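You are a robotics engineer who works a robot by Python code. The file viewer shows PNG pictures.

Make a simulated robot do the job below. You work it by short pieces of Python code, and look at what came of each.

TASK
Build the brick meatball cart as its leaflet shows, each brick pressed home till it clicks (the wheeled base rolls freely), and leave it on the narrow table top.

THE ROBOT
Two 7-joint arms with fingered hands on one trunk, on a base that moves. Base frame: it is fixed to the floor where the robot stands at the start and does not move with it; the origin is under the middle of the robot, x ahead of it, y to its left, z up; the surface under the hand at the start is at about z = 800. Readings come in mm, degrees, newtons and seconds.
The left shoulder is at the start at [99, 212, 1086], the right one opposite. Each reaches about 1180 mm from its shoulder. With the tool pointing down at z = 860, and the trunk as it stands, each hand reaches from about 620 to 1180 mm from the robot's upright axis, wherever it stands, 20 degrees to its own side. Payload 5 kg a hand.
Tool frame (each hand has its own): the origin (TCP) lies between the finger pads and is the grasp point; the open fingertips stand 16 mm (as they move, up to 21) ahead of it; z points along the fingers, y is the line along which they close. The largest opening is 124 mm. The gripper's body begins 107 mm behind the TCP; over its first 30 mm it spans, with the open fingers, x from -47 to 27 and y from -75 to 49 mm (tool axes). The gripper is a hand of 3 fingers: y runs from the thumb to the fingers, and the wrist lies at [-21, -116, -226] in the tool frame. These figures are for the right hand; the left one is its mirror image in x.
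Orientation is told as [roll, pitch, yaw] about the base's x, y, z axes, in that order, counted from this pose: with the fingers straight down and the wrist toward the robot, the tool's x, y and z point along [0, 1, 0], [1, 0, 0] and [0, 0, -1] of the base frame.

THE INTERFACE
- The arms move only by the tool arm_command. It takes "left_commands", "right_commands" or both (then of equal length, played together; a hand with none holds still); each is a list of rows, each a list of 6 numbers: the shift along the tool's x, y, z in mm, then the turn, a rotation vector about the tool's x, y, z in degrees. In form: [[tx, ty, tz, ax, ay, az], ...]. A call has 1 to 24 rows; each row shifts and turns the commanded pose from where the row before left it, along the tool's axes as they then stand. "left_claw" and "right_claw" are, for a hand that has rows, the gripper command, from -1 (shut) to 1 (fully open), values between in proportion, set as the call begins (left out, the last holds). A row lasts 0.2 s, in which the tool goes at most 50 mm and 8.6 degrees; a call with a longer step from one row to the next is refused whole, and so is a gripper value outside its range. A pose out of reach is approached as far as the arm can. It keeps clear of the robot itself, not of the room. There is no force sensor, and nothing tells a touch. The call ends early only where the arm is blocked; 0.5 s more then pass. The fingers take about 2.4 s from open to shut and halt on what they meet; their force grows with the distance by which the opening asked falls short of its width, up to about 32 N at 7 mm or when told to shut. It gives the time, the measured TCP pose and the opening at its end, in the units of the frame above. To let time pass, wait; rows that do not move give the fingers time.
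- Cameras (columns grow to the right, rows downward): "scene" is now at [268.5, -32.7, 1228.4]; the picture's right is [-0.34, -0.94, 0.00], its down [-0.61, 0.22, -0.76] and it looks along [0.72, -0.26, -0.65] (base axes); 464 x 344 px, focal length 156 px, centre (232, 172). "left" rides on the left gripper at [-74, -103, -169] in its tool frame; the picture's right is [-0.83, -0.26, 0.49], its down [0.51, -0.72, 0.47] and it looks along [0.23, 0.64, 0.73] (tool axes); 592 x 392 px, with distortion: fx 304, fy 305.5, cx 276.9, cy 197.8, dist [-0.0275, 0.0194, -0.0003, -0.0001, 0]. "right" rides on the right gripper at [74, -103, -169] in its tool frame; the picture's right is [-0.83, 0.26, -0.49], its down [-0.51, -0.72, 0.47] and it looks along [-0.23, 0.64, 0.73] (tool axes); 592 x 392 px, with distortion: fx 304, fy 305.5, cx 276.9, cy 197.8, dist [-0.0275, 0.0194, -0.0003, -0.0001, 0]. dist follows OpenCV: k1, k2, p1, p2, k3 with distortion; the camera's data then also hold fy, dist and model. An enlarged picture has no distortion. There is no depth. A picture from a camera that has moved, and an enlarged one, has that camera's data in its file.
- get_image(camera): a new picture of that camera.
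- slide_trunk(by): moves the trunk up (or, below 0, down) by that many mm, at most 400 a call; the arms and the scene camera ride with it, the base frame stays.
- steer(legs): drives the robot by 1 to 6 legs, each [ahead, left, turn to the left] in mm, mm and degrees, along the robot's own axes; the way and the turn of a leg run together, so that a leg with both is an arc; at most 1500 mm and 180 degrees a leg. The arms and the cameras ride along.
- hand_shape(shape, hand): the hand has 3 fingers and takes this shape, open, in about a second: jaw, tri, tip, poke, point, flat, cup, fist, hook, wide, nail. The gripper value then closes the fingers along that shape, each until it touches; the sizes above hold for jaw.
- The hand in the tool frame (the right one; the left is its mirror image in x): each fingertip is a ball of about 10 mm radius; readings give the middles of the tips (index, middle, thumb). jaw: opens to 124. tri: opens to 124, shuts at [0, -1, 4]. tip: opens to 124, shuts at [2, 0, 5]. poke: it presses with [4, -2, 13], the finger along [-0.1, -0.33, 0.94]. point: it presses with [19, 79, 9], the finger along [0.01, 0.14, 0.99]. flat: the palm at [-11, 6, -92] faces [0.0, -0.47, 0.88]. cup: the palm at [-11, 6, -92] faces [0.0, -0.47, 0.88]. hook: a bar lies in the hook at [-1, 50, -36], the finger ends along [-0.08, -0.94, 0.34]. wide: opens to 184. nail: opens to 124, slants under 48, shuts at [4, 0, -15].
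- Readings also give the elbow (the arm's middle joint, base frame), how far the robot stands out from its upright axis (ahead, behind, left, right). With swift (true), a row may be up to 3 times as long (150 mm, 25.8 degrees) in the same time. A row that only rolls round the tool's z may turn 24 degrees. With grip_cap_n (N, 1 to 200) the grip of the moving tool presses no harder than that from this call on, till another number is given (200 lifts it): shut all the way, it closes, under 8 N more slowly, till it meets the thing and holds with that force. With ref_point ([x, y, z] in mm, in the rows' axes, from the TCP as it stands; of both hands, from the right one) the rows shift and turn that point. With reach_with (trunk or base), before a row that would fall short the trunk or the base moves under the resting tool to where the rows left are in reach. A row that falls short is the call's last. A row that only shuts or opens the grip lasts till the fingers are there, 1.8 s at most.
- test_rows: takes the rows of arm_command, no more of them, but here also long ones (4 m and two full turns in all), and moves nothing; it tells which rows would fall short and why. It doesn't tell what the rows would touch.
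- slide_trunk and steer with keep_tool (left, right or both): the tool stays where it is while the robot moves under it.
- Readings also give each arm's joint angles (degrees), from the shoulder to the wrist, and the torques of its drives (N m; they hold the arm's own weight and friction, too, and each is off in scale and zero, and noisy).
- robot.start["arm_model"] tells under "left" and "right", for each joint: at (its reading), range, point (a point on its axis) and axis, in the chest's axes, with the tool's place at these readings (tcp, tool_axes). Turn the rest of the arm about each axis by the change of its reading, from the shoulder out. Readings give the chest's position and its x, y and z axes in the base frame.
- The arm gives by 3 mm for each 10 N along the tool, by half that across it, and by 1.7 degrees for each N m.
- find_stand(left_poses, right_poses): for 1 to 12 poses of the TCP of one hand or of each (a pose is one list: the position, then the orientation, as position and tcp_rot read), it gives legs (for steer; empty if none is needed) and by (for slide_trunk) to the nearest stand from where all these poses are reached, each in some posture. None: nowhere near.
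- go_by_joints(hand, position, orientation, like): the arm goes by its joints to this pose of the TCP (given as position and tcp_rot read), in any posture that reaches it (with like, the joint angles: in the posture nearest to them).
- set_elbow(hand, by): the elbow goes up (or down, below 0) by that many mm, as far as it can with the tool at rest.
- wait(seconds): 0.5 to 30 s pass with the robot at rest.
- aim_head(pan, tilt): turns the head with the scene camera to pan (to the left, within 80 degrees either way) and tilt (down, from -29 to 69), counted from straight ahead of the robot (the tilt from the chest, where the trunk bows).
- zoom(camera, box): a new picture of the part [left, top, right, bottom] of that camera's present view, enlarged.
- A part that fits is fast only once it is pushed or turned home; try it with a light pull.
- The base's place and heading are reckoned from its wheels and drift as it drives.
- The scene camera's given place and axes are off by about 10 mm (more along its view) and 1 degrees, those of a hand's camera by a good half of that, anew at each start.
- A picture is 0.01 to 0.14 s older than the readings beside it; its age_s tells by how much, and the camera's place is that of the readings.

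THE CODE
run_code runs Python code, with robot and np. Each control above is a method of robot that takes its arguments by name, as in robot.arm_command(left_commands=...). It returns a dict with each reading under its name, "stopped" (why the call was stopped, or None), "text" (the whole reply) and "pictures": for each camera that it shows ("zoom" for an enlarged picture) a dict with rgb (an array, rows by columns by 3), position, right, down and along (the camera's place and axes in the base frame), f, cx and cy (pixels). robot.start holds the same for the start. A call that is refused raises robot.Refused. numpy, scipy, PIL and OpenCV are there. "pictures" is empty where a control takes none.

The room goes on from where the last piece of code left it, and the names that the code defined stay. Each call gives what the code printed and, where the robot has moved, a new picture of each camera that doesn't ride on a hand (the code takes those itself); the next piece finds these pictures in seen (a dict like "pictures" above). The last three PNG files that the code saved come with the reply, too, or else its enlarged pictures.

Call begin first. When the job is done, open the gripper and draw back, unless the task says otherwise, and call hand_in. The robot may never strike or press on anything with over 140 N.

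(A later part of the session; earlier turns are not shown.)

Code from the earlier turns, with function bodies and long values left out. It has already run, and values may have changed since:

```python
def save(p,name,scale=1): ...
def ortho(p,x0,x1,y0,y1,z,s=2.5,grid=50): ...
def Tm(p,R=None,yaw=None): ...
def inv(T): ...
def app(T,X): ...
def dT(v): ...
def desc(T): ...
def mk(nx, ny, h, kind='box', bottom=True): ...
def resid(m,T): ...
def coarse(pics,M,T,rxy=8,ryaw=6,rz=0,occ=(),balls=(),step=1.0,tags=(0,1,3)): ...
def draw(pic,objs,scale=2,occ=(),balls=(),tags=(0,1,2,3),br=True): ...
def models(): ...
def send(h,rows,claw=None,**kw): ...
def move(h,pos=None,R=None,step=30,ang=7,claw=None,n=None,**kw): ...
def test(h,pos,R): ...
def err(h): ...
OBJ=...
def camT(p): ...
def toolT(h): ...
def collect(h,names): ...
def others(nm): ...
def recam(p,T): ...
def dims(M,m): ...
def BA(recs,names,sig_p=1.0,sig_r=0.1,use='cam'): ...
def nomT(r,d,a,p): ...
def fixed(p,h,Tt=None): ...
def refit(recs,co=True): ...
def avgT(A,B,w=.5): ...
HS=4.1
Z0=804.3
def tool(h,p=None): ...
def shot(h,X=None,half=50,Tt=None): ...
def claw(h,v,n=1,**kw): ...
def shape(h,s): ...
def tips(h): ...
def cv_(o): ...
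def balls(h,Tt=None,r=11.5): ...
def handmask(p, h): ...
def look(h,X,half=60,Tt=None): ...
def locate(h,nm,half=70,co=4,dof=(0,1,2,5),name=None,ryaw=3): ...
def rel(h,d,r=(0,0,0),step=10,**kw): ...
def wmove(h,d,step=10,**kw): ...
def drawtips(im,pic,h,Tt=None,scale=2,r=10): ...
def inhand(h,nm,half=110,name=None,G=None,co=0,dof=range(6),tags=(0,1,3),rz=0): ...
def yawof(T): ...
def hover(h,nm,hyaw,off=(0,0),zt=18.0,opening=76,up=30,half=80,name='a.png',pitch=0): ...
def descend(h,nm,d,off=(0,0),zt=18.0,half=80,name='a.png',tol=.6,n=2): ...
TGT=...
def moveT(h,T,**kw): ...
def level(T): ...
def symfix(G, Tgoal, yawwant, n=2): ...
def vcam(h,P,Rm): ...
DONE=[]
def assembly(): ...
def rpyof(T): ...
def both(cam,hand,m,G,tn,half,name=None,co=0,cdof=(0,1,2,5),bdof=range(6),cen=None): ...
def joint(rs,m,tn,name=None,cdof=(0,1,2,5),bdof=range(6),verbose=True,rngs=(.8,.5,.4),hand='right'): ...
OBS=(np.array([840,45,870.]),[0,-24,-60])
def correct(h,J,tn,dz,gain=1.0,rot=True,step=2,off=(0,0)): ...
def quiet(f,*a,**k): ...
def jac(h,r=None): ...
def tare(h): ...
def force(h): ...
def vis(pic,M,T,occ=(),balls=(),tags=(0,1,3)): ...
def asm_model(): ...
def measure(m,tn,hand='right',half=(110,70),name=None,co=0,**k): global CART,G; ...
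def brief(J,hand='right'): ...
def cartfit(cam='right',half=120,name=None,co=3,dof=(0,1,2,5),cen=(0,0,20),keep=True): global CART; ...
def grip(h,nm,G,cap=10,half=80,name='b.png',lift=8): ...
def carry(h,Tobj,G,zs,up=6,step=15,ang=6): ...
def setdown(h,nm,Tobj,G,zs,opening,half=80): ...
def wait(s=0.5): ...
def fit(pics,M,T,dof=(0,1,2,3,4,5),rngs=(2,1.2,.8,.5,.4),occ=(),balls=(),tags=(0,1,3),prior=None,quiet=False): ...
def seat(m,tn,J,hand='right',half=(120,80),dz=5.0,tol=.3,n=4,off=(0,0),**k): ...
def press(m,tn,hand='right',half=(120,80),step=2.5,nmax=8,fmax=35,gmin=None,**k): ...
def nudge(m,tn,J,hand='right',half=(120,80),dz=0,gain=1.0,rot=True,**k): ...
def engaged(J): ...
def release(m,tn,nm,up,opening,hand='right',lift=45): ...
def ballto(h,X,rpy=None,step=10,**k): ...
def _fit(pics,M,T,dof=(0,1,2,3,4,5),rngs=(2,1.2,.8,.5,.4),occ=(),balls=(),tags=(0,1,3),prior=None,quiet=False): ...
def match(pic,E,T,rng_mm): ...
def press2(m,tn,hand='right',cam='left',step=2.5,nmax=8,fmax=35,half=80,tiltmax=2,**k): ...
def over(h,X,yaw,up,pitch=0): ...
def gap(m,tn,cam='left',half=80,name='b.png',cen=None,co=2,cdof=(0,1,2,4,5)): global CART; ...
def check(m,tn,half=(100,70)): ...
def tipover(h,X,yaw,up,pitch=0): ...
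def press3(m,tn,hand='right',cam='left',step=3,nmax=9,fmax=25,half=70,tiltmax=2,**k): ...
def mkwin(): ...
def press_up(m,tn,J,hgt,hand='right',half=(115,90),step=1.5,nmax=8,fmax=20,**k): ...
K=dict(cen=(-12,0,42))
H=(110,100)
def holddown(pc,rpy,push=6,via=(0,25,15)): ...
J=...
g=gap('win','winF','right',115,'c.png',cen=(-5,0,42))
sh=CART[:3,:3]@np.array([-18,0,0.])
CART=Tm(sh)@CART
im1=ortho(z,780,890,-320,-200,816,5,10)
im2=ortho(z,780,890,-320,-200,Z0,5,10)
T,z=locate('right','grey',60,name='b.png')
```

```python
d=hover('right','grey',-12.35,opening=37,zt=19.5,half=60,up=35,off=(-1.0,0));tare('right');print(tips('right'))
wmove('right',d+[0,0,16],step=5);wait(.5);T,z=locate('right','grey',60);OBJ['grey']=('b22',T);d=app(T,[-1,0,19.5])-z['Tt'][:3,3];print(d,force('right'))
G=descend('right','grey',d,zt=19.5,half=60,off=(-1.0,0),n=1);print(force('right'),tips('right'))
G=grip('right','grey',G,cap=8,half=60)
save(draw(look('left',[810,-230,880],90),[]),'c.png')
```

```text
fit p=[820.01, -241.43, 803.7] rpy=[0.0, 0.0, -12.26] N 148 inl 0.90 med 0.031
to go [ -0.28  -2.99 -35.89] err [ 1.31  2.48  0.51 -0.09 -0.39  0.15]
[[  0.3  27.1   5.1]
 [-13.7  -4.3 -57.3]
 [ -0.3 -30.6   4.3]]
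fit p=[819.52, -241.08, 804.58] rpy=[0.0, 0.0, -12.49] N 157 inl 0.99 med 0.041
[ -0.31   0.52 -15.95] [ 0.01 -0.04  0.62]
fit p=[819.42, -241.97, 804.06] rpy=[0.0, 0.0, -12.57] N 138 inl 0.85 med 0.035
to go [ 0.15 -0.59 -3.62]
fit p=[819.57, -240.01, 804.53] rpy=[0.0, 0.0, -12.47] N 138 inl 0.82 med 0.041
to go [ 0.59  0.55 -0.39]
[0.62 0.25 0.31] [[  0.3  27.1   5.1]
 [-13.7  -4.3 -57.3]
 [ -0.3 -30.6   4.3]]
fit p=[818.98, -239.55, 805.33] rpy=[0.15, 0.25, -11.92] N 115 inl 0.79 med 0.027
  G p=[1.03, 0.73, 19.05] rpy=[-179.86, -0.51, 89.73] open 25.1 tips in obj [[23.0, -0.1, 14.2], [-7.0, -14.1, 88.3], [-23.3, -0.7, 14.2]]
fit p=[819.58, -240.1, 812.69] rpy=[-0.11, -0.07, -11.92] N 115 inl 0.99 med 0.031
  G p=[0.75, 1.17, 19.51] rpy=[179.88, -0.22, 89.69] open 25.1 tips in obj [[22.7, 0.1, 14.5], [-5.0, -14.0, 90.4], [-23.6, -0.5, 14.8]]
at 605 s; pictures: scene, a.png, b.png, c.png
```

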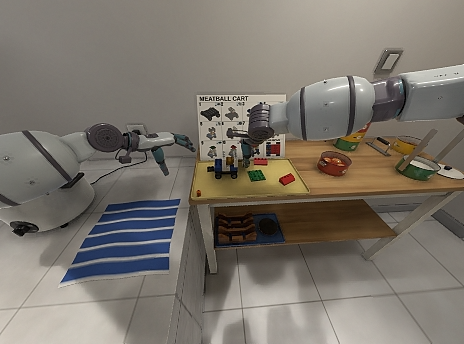

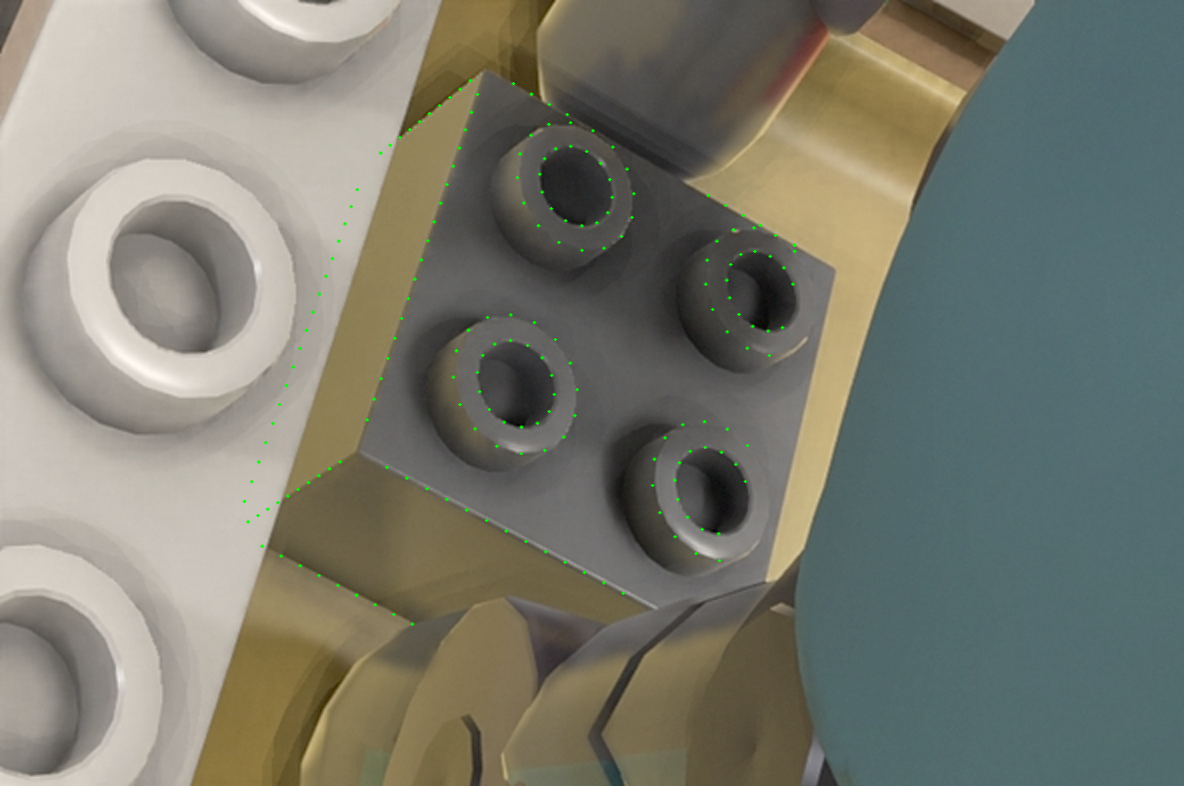

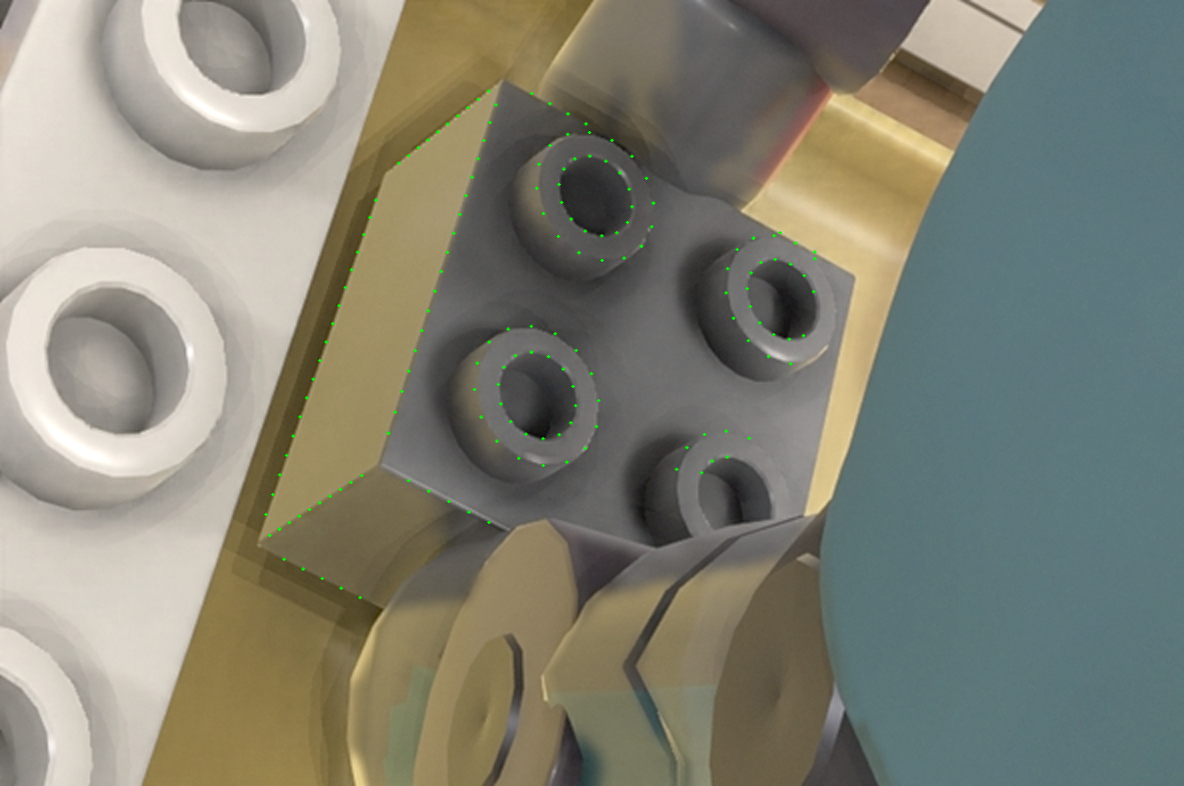

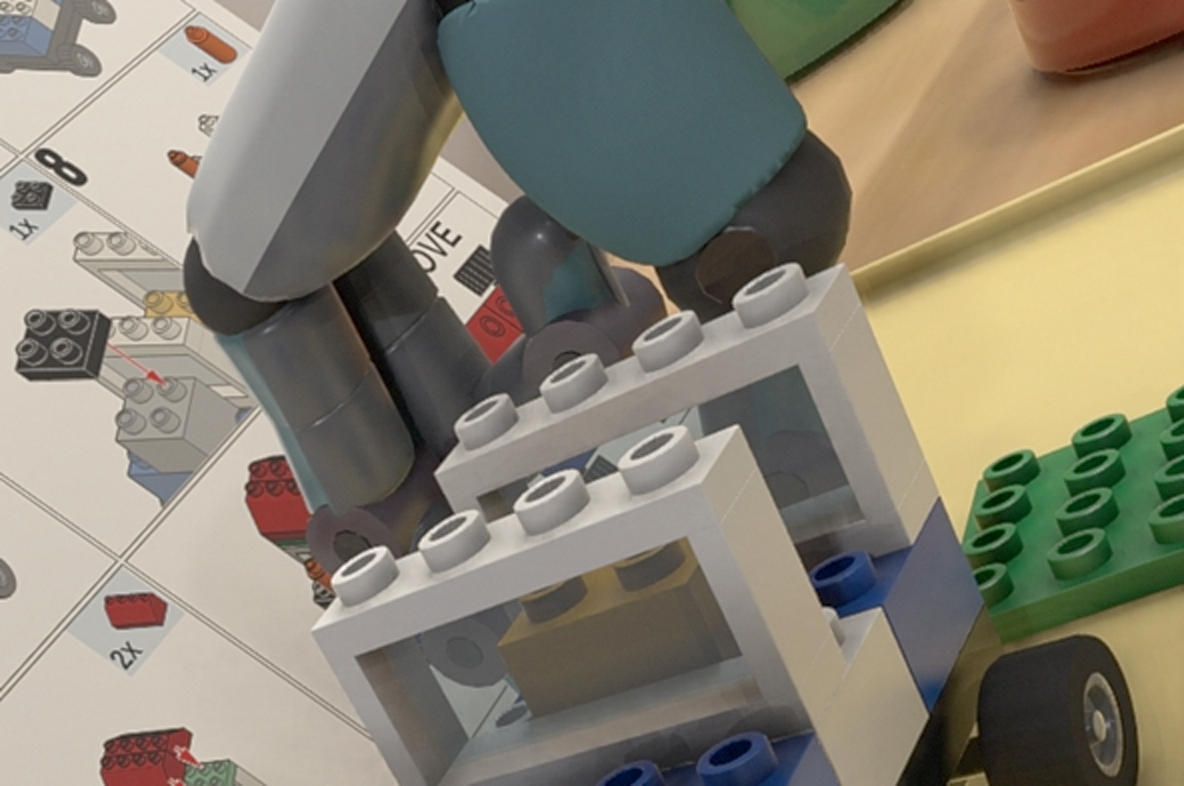

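```python
G=symfix(G,CART@TGT['grey'],-11,4)
carry('right',CART@Tm([-4,0,45])@TGT['grey'],G,935,up=3)
G,T=inhand('right','grey',60,G=G)
K=dict(cen=(-28,0,42));H=(105,80)
J=measure('b22','grey',co=2,half=H,**K);tare('right');brief(J)
correct('right',J,'grey',25,off=(-3,0),step=4);J=quiet(measure,'b22','grey',half=H,**K);brief(J)
correct('right',J,'grey',9,off=(-2,0),step=3);J=quiet(measure,'b22','grey',half=H,name='ab',**K);brief(J)
```

```text
fit p=[802.47, -105.5, 906.19] rpy=[0.01, -0.08, -100.31] N 117 inl 0.97 med 0.031
  G p=[0.68, 1.15, 19.58] rpy=[179.65, 0.06, 179.51] open 25.1 tips in obj [[-0.1, 22.7, 14.6], [13.8, -5.2, 90.4], [0.3, -23.6, 14.8]]
right: cart p=[796.79, -142.94, 825.36] rpy=[0.0, 0.0, -100.87] (0.79/321) | brick-target p=[-5.82 -1.46 52.08] rpy=[ 0.11 -0.09  0.5 ] (0.98/116)
left: cart p=[796.7, -143.2, 826.03] rpy=[0.0, 0.0, -100.96] (0.72/527) | brick-target p=[-5.59 -1.14 51.32] rpy=[-0.11 -0.1   1.01] (0.86/95)
JOINT cart p=[796.54, -142.88, 825.66] rpy=[0.0, 0.0, -100.93] | brick-target p=[-5.55 -1.12 51.29] rpy=[-0.12 -0.02  0.67] [(0.78, 319), (0.99, 113), (0.73, 527), (0.86, 94)]
   G p=[0.56, 1.32, 19.95] rpy=[179.56, 0.03, 179.45] err [-0.45  2.79  1.77 -0.13 -0.06  0.47] open 25.1 tq [37.04, 3.12, 17.09, -6.39, -1.13, 0.07, 0.27]
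D [-5.55 -1.12 51.29] [-0.1 -0.   0.7] | G [ 0.6  1.3 19.9] | cart [ 796.5 -142.9  825.7] [   0.     0.  -100.9] | err [-0.5  2.8  1.8] open 25.1 F [-0. -0. -0.] [0.79, 0.98, 0.72, 0.86]
D [-1.96 -0.31 24.8 ] [-0.2  0.1 -0.2] | G [ 0.6  1.3 19.9] | cart [ 796.4 -143.3  825.8] [   0.    0. -101.] | err [-1.2  0.9  1.8] open 25.1 F [ 2. -0. -1.] [0.79, 0.93, 0.73, 0.82]
D [-1.99  0.74  6.76] [0.5 0.  0.5] | G [ 0.8  0.9 19.3] | cart [ 796.1 -143.   828.7] [   0.    0. -101.] | err [-1.6  1.2  2.9] open 25.1 F [ 2. -0. -4.] [0.68, 0.91, 0.33, 0.86]
at 625 s; pictures: scene, a.png, b.png
```

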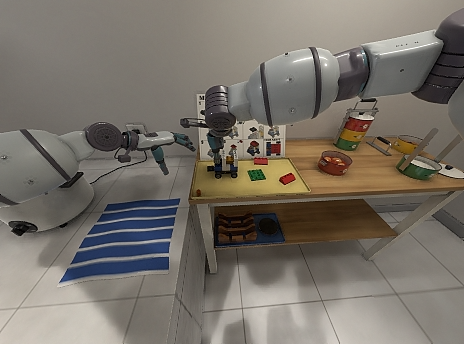

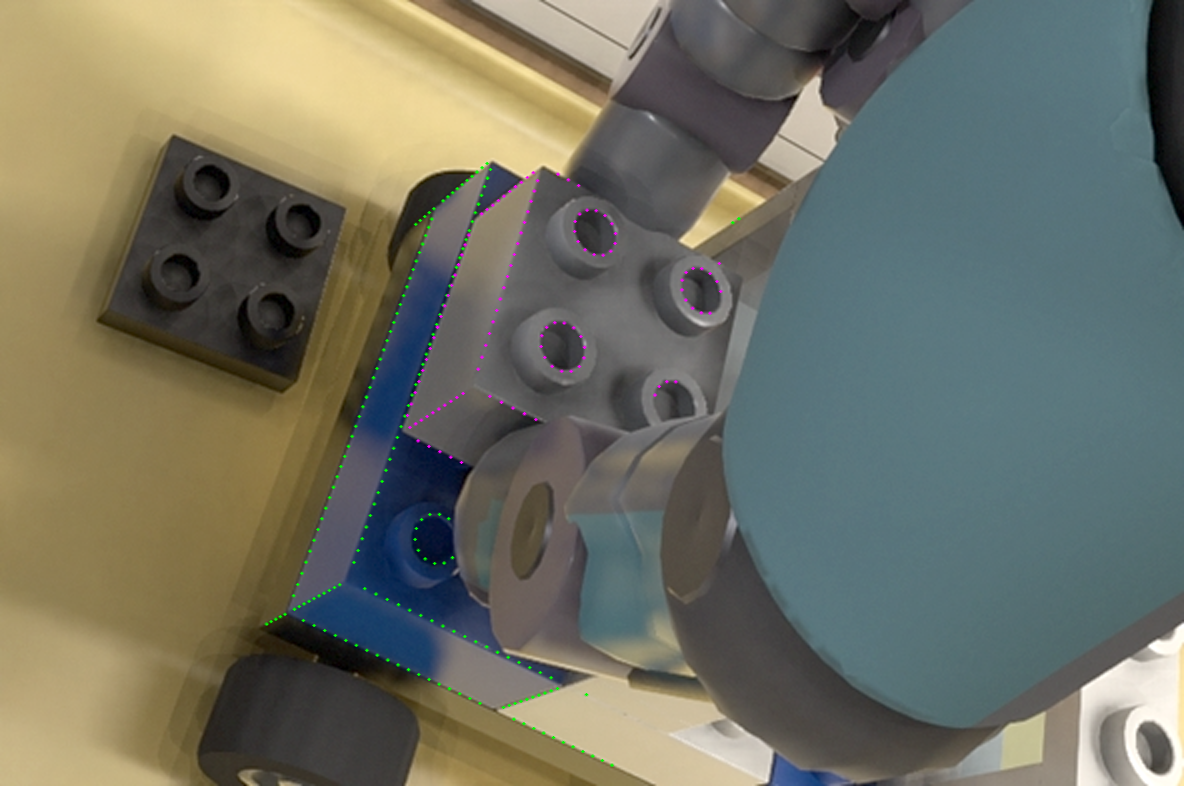

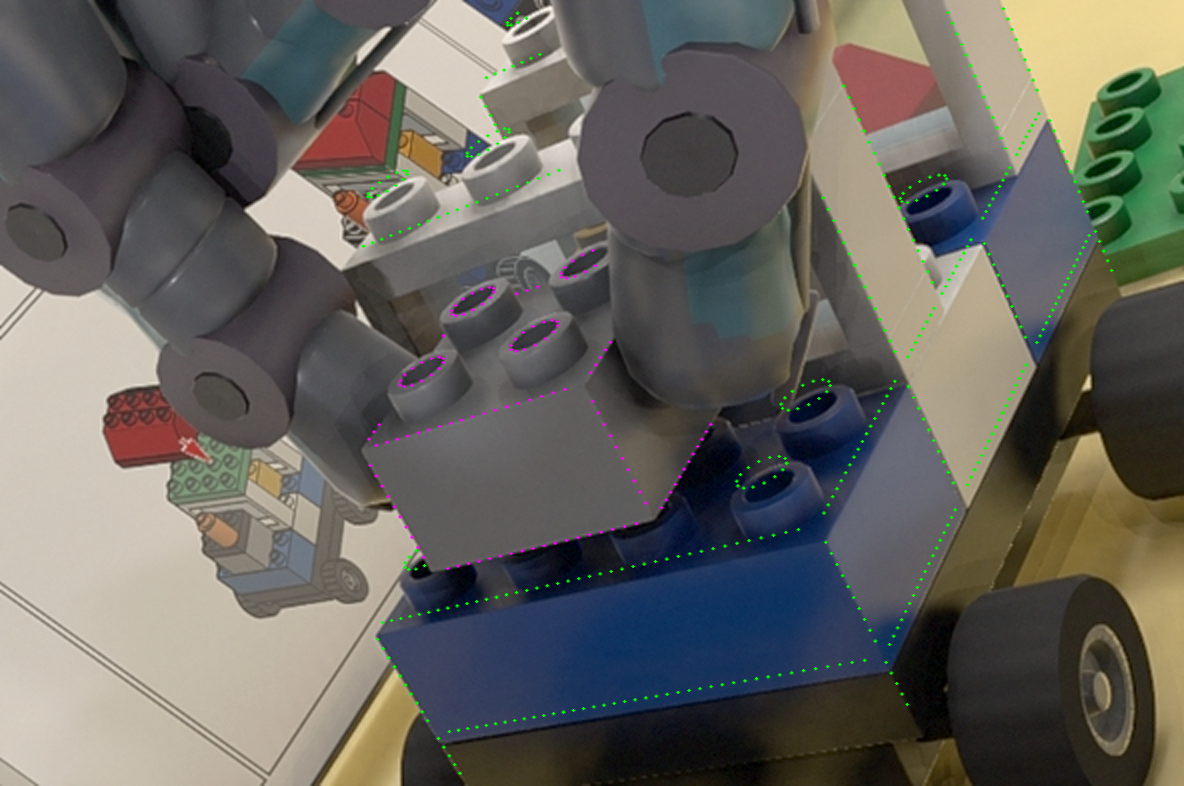

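```python
def measure(m,tn,hand='right',half=(110,70),name=None,co=0,**k):
    global G,CART
    oth='left' if hand=='right' else 'right'
    CART=level(CART);CART[2,3]=826.6;C0=CART.copy()
    kk=dict(k);kk['cdof']=(0,1,5)
    r=both(hand,hand,m,G,tn,half[0],co=co,**kk)
    if r['i2']['inl']>.6: G=inv(r['Th'])@r['Tb']
    if r['i1']['inl']>.6 and r['i1']['N']>150: CART=r['Tc']
    l=both(oth,hand,m,G,tn,half[1],co=max(co,2),**k)
    J=joint([r,l],m,tn,name,hand=hand,**{a:b for a,b in k.items() if a in('cdof','bdof')});G=J['G'];CART=level(J['Tc']);OBJ['base']=('base',CART)
    J['q']=[round(x[i]['inl'],2) for x in (r,l) for i in ('i1','i2')];J['r']=r;J['l']=l
    return J
J=measure('b22','grey',half=H,**K);brief(J)
J=seat('b22','grey',J,half=H,dz=5.5,**K);tare('right')
```

```text
right: cart p=[796.52, -143.86, 826.6] rpy=[0.0, 0.0, -101.01] (0.75/190) | brick-target p=[-2.58  0.09  9.34] rpy=[ 0.53 -0.1   0.42] (0.88/119)
left: cart p=[796.72, -143.32, 825.94] rpy=[0.0, 0.0, -100.97] (0.76/451) | brick-target p=[-3.27 -0.29  9.34] rpy=[0.31 0.19 0.39] (0.87/134)
JOINT cart p=[796.43, -143.48, 826.22] rpy=[0.0, 0.0, -101.0] | brick-target p=[-2.58  0.21  9.04] rpy=[0.45 0.05 0.47] [(0.73, 184), (0.88, 117), (0.76, 449), (0.88, 133)]
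D [-2.58  0.21  9.04] [0.5 0.1 0.5] | G [ 0.7  1.2 19.7] | cart [ 796.4 -143.5  826.2] [   0.    0. -101.] | err [-1.6  1.2  2.9] open 25.1 F [ 2. -0. -4.] [0.75, 0.88, 0.76, 0.87]
D [-0.15  0.67  5.25] [-0.9  0.2 -0.2] | G [ 0.6  1.7 19.9] | cart [ 796.4 -143.5  826. ] [   0.    0. -101.] | err [-0.9  1.3  1.7] open 25.5 F [ 4. -0. -5.] [0.84, 0.94, 0.79, 0.91]
D [-0.29 -0.16  5.16] [-0.1  0.2 -0.1] | G [ 0.6  1.7 19.9] | cart [ 796.4 -143.1  825.8] [   0.    0. -101.] | err [-0.6  2.2  1.5] open 25.5 F [ 2. -1. -2.] [0.85, 0.95, 0.76, 0.88]
at 636 s; pictures: scene, a.png, b.png
```

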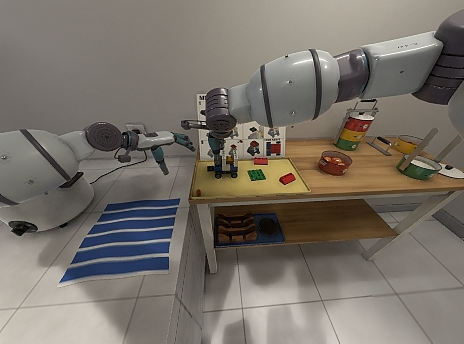

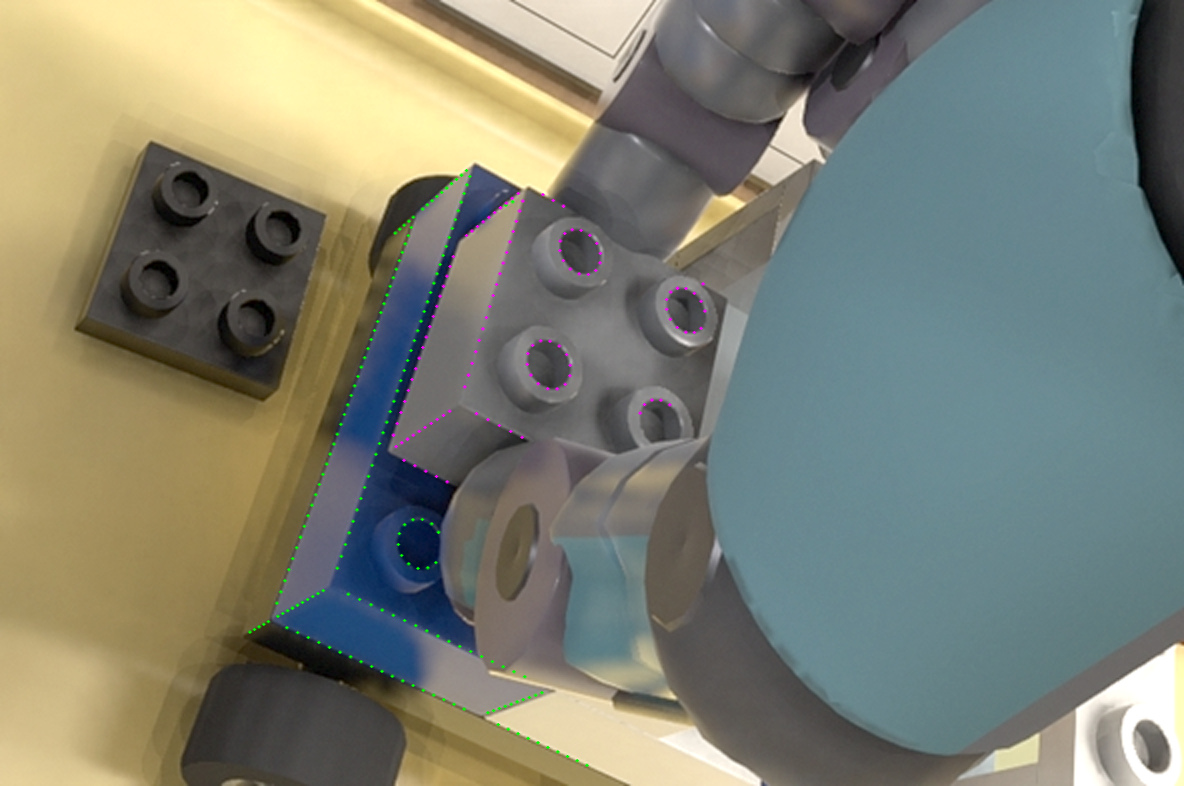

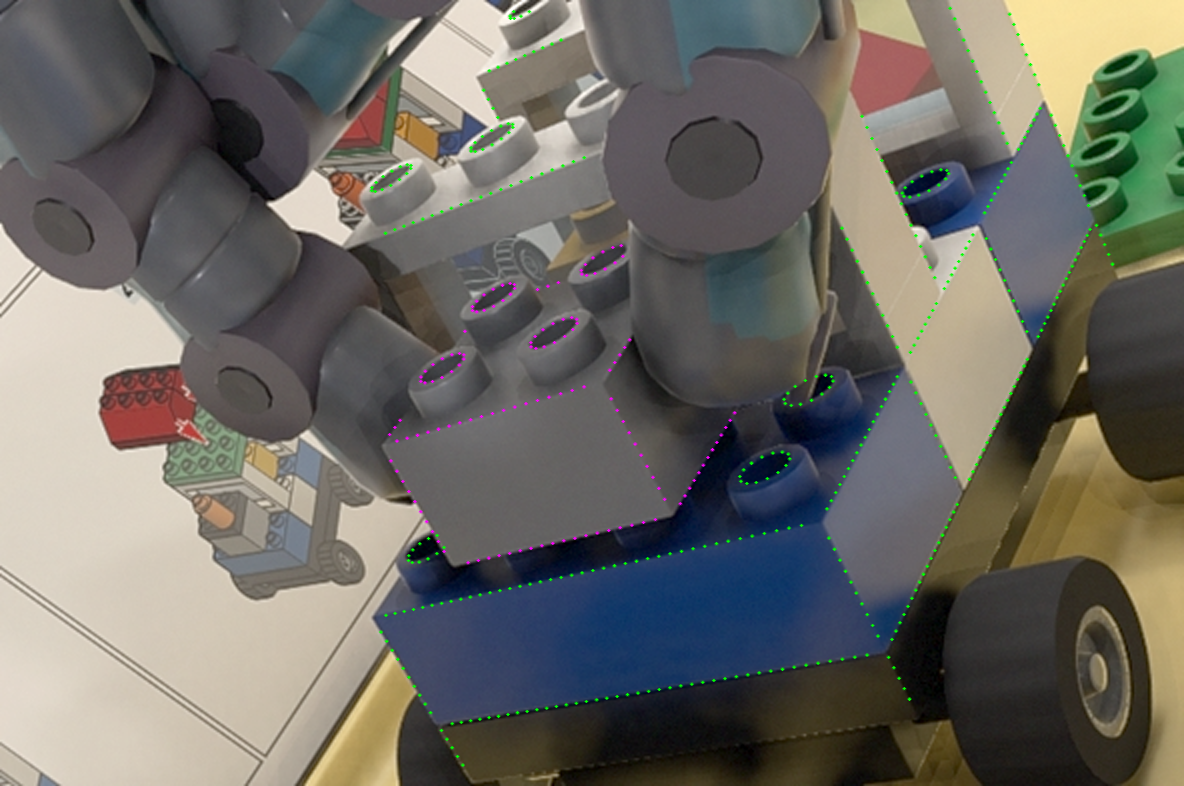

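```python
J=nudge('b22','grey',J,half=H,dz=-3,**K)
for i in range(3):
    if engaged(J): break
    J=nudge('b22','grey',J,half=H,dz=-.5,**K)
if engaged(J):
    wmove('right',[0,0,-1.5],step=1)
    claw('right',-1,grip_cap_n=13);wait(.5);J=quiet(measure,'b22','grey',half=H,**K);brief(J)
    J=press_up('b22','grey',J,0,half=H,nmax=7,step=2,fmax=16,**K)
```

```text
D [-0.17  0.09  3.53] [ 0.4 -0.1  0.5] | G [ 0.4  1.9 19.8] | cart [ 796.1 -143.9  826. ] [   0.     0.  -100.9] | err [-0.8  1.3  3.6] open 25.5 F [ 1. -0.  2.] [0.86, 0.94, 0.79, 0.9]
D [-0.16  0.08  3.38] [ 0.4 -0.2  0.5] | G [ 0.5  1.7 19.3] | cart [ 795.9 -143.8  825.9] [   0.     0.  -100.9] | err [-1.3  2.4  3.6] open 26.1 F [1. 0. 3.] [0.87, 0.9, 0.79, 0.89]
D [-0.15  0.08  3.26] [ 0.4 -0.2  0.5] | G [ 0.4  1.7 19.2] | cart [ 795.9 -143.6  826. ] [   0.    -0.1 -100.9] | err [-1.3  2.7  5.3] open 26.1 F [-1.  1.  8.] [0.86, 0.91, 0.8, 0.89]
D [-0.14  0.02  3.08] [ 0.5 -0.3  0.4] | G [ 0.6  1.6 18.6] | cart [ 795.  -143.3  826.5] [  -0.    -0.  -100.9] | err [-2.1  2.9  6.9] open 26.1 F [2. 1. 8.] [0.86, 0.93, 0.76, 0.89]
D [-0.14 -0.08  2.6 ] [ 0.6 -1.5  0.4] | G [ 0.4  1.4 18.1] | cart [ 795.3 -143.8  826.7] [  -0.    -0.  -100.9] | err [-1.3  1.8  9.2] open 26.1 F [ 0.  0. 12.] [0.8, 0.92, 0.77, 0.84]
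D [-0.12  0.01  2.47] [ 0.7 -1.3  0.4] | G [ 0.3  1.6 18.4] | cart [ 795.7 -142.7  826.8] [  -0.    -0.1 -100.9] | err [-0.6  3.2 10.9] open 26.1 F [-0.  0. 13.] [0.49, 0.93, 0.78, 0.87]
D [-0.14  0.03  2.16] [ 0.8 -0.9  0.4] | G [ 0.4  1.5 18.2] | cart [ 795.5 -141.9  826.9] [   0.    -0.1 -101. ] | err [-2.3  3.4 11.3] open 26.2 F [ 1.  0. 16.] [0.75, 0.92, 0.8, 0.86]
halt
at 665 s; pictures: scene, a.png, b.png
```

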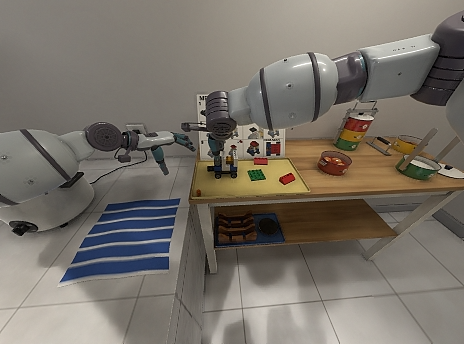

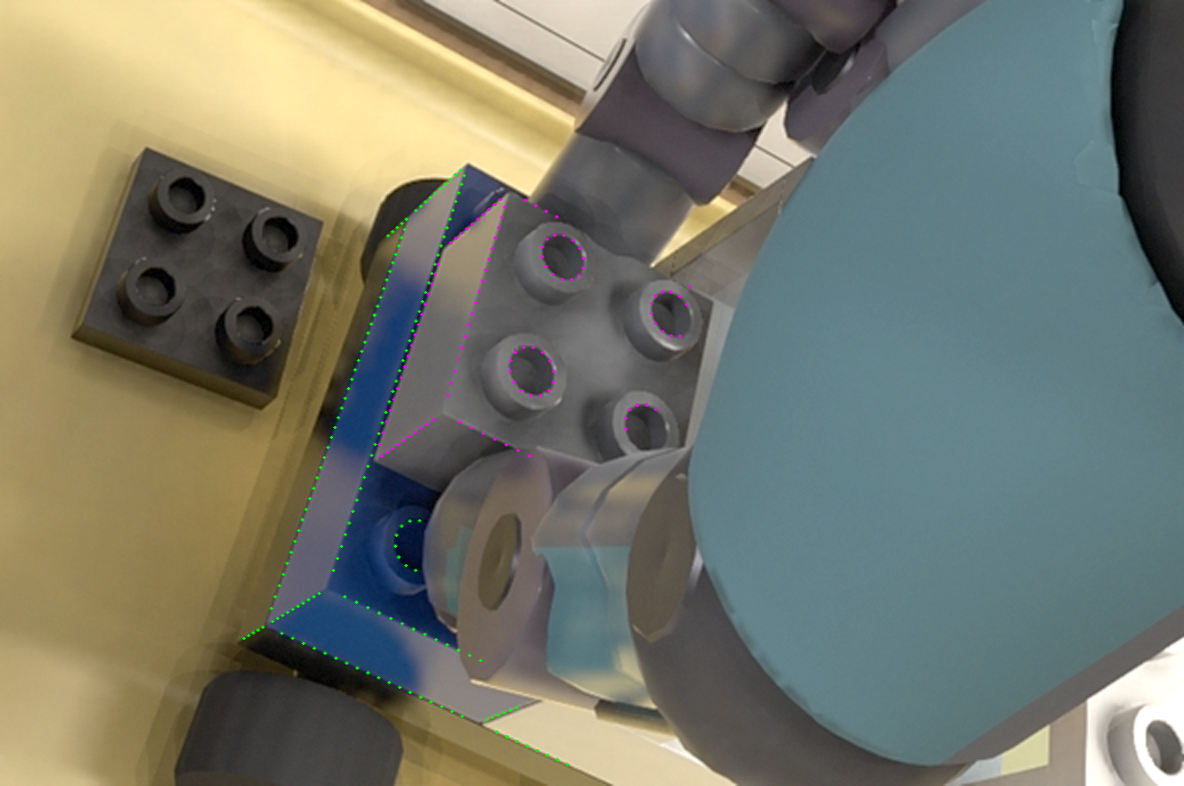

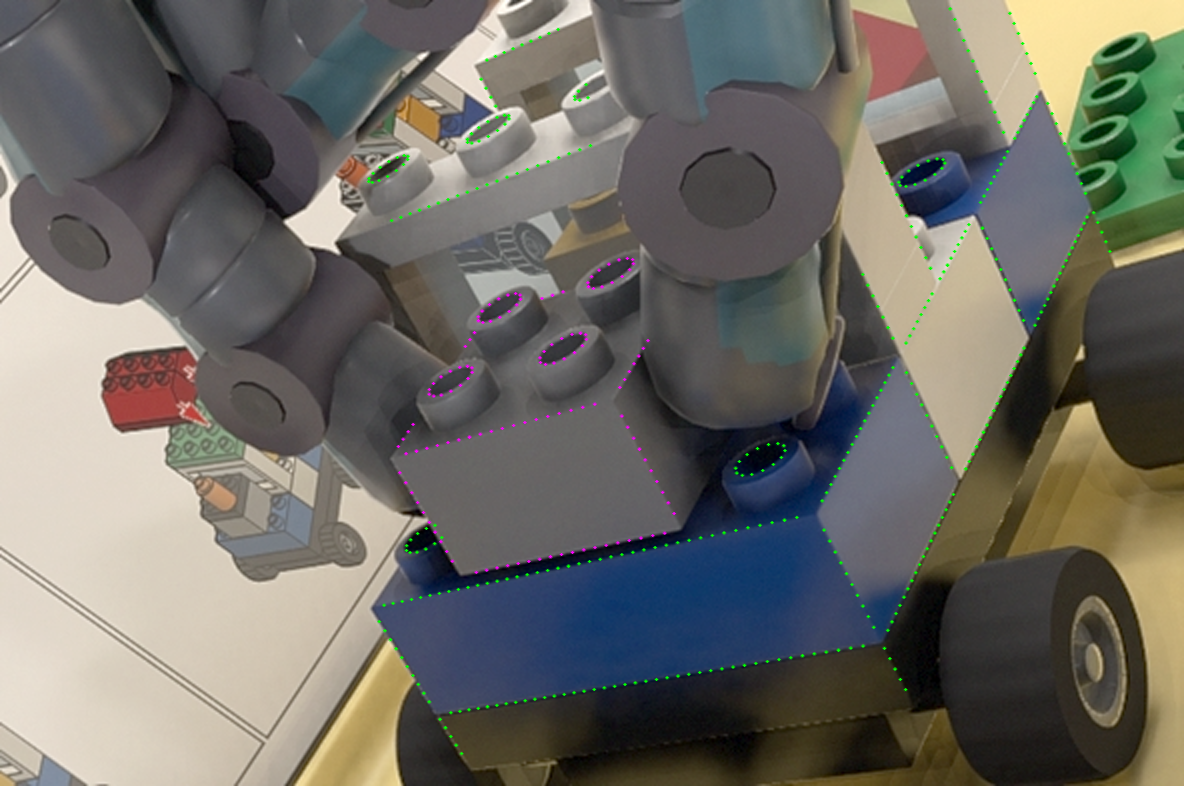

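```python
wmove('right',[0,0,10],step=2);claw('right',-1,grip_cap_n=6);wait(.5);print(force('right'),err('right'))
claw('right',cv_(34));claw('right',cv_(42));wmove('right',[0,0,30],step=6);wait(.5)
g=gap('b22','grey',half=70);print(g['dz'],g['tilt'],g['inl'])
claw('right',-1,grip_cap_n=10);wait(1.2);print(tips('right'))
tipover('right',app(CART@TGT['grey'],[1.5,0.5,19.2+HS+2]),yawof(CART)+90,3)
g,tot=press3('b22','grey',fmax=16,step=2.5,nmax=10,tiltmax=1.5)
```

```text
[0.58 0.7  3.81] [-1.06  1.71  2.27 -0.   -0.16 -0.05]
1.802360494441814 [ 0.65 -1.18] (0.82, 0.6, 0.86)
[[  3.8   5.2   4.9]
 [-12.2  -3.  -70.8]
 [ -0.4  -9.9   2.9]]
gap 1.73 [-0.46 -0.33  2.26] [ 0.3 -0.9] (0.79, 0.71, 0.85) cart [ 795.  -144.5  826.2] [   0.    -0.1 -101.1] F [-2. -0.  2.] err [-1.7  2.   2.2] tips [[-2.0, 8.0, 36.0], [2.0, -7.0, 38.0]]
gap 1.72 [-0.49 -0.33  2.26] [ 0.3 -0.8] (0.8, 0.73, 0.83) cart [ 795.  -144.6  826.2] [   0.    -0.1 -101.1] F [-1. -0.  3.] err [-1.8  2.1  4.5] tips [[-2.0, 8.0, 36.0], [2.0, -8.0, 38.0]]
gap 2.00 [-0.76 -0.44  1.74] [1.4 2.7] (0.81, 0.27, 0.85) cart [ 795.5 -141.9  826.2] [   0.    -0.1 -101.1] F [-1.  0.  6.] err [-2.9  2.9  5.4] tips [[0.0, 6.0, 35.0], [5.0, -9.0, 37.0]]
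gap 2.00 [-0.74 -0.51  1.86] [0.6 2.1] (0.79, 0.32, 0.5) cart [ 795.7 -142.6  825.9] [   0.    -0.1 -101.1] F [ 0. -0.  9.] err [-1.7  2.9  7.2] tips [[0.0, 7.0, 35.0], [5.0, -8.0, 37.0]]
gap 1.91 [ 0.32 -0.11  2.27] [ 0.8 -1.8] (0.78, 0.28, 0.44) cart [ 795.8 -142.7  825.9] [   0.    -0.1 -101.1] F [-1.  0. 15.] err [-1.6  2.1  8.8] tips [[-0.0, 7.0, 34.0], [5.0, -7.0, 37.0]]
gap 0.17 [0.03 0.04 0.29] [ 0.9 -0.1] (0.75, 0.64, 0.84) cart [ 795.6 -143.6  825.9] [   0.    -0.  -101.1] F [ 1. -0. 17.] err [-1.6  2.8 10.9] tips [[-2.0, 7.0, 34.0], [3.0, -7.0, 36.0]]
at 702 s; pictures: scene, b.png
```

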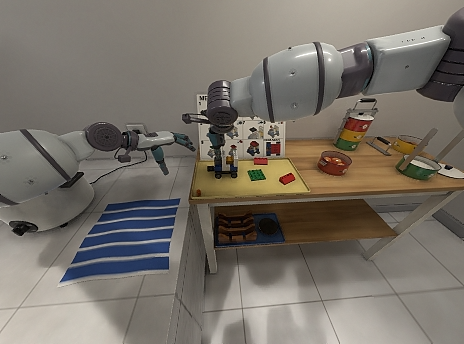

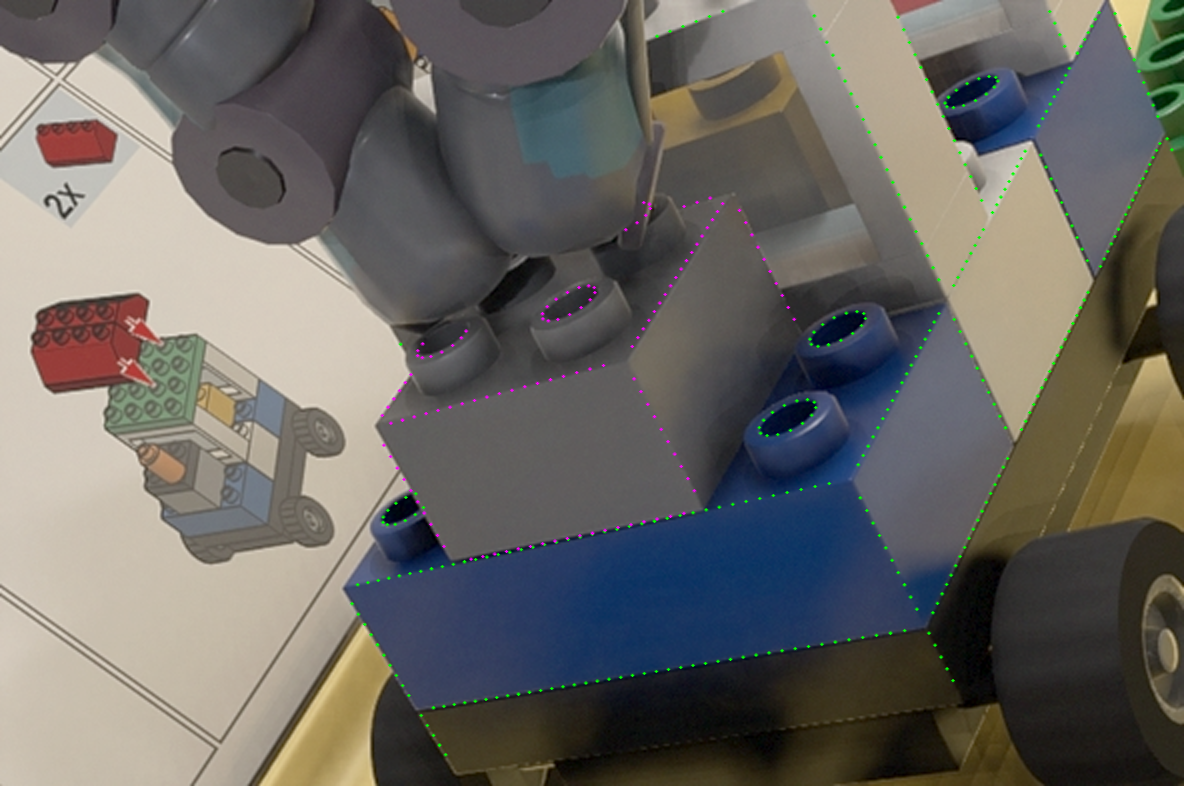

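```python
wmove('right',[0,0,16],step=3);wait(.5)
g=gap('b22','grey',half=55,name='a.png');print(g['dz'],g['D'],g['tilt'],g['inl'])
tipover('right',app(CART@TGT['grey'],[0,5,19.2+HS]),yawof(CART)+90,3)
wmove('right',[0,0,-5],step=1.5)
g,tot=press3('b22','grey',fmax=18,step=3,nmax=6,tiltmax=1.5,half=55)
```

```text
0.06894743590987673 [-0.09 -0.01  0.25] [ 0.37 -0.54] (0.82, 0.85, 0.9)
gap 0.01 [0.05 0.08 0.07] [ 0.1 -0.3] (0.8, 0.82, 0.8) cart [ 792.5 -145.7  826.2] [   0.     0.4 -100.6] F [ 2. -1.  5.] err [-0.8  1.4  6.1] tips [[-5.0, 16.0, 31.0], [-1.0, 1.0, 33.0]]
gap 0.03 [ 0.33  0.18 -0.13] [ 0.1 -0. ] (0.79, 0.85, 0.8) cart [ 791.9 -144.   825.9] [  -0.     0.  -100.8] F [-1. -0. 11.] err [-0.2  2.5  7. ] tips [[-5.0, 17.0, 31.0], [1.0, 2.0, 32.0]]
gap -0.02 [-0.27 -0.18  0.12] [-0.  -0.1] (0.76, 0.83, 0.81) cart [ 791.8 -144.4  825.7] [   0.     0.2 -100.6] F [-1.  0. 14.] err [-0.5  2.   9.9] tips [[-4.0, 17.0, 31.0], [1.0, 1.0, 33.0]]
gap 0.01 [-1.23 -0.38  0.48] [0.3 1.1] (0.31, 0.38, 0.4) cart [ 790.5 -143.1  825.9] [   0.     0.5 -100.2] F [ 0. -1. 16.] err [-2.2  2.6 12. ] tips [[-3.0, 18.0, 29.0], [2.0, 5.0, 31.0]]
at 726 s; pictures: scene, a.png, b.png
```

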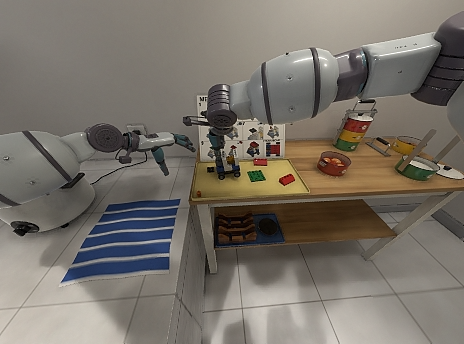

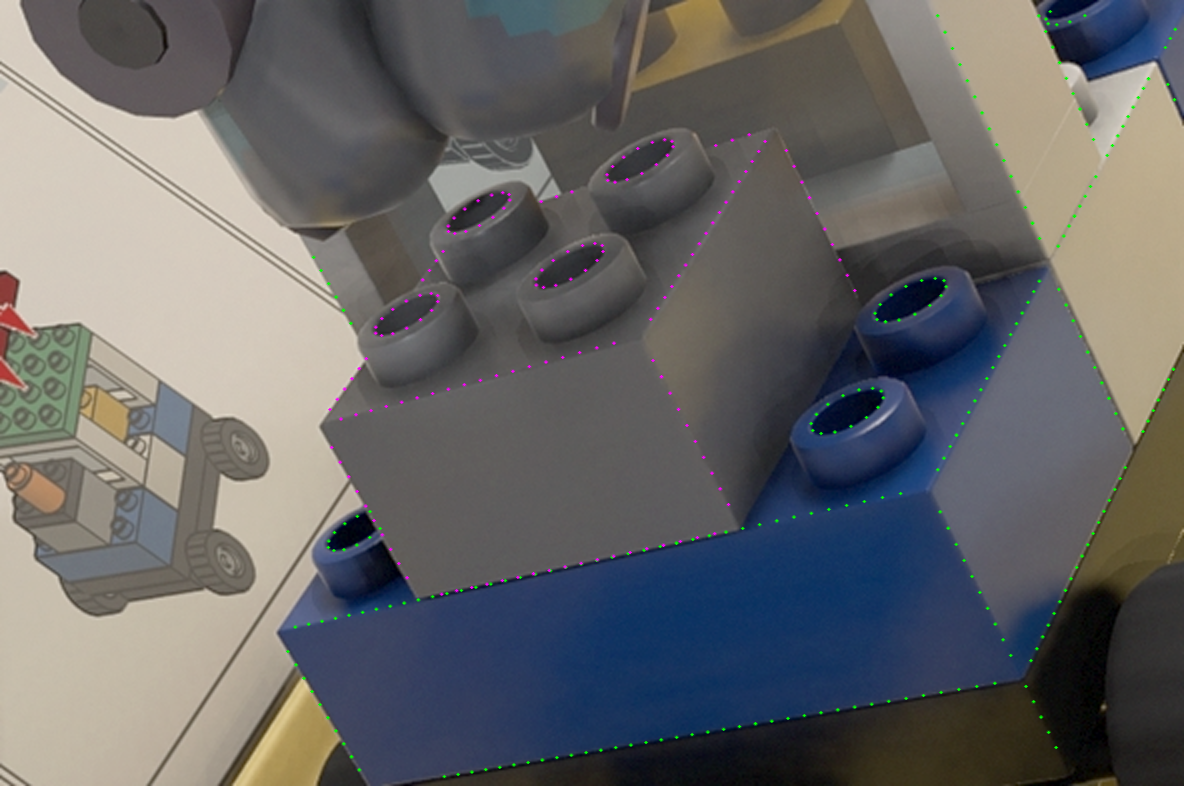

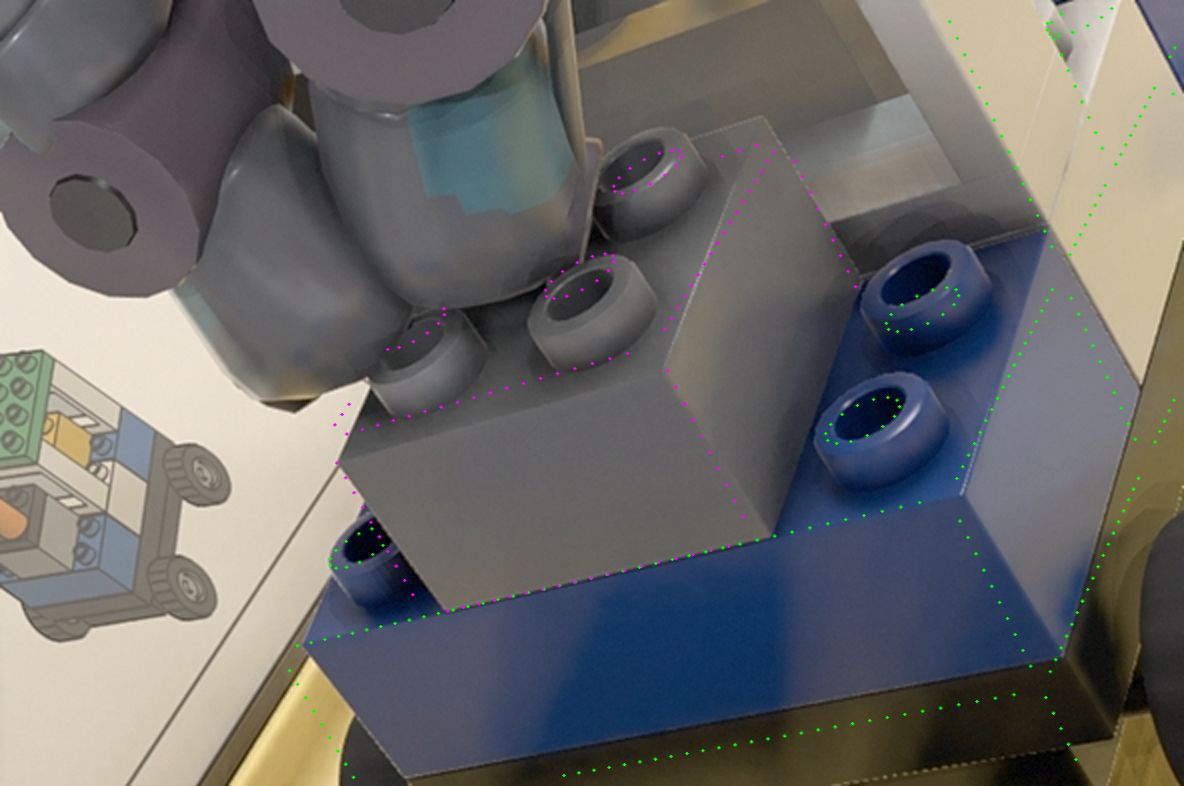

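```python
wmove('right',[0,0,15],step=.7);wait(.5);wmove('right',[0,0,8],step=1);wmove('right',[0,0,25],step=6,claw=cv_(80));wait(1)
CART=Tm([792,-146,826.6],yaw=-100.6)
DONE.append(('b22','grey'));OBJ.pop('grey')
T,z=cartfit(name='c.png',half=130,co=8,cen=(-10,0,40),dof=range(6));CART[2,3]=826.6
DONE.pop();check('b22','grey',half=(90,60));DONE.append(('b22','grey'))
```

```text
fit p=[792.69, -145.16, 826.39] rpy=[0.21, -0.2, -99.5] N 401 inl 0.94 med 0.045
right gap -0.04 [-0.06  0.14  0.02] [0.52 0.2 ] (0.89, 0.98, 0.98) p=[792.59, -145.18, 826.28] rpy=[0.0, -0.18, -99.58]
left gap 0.01 [ 0.28  0.21 -0.05] [ 0.3 -0.5] (0.8, 0.85, 0.91) p=[792.88, -146.71, 826.29] rpy=[0.0, 0.37, -99.4]
at 742 s; pictures: scene, c.png, a.png, b.png
```

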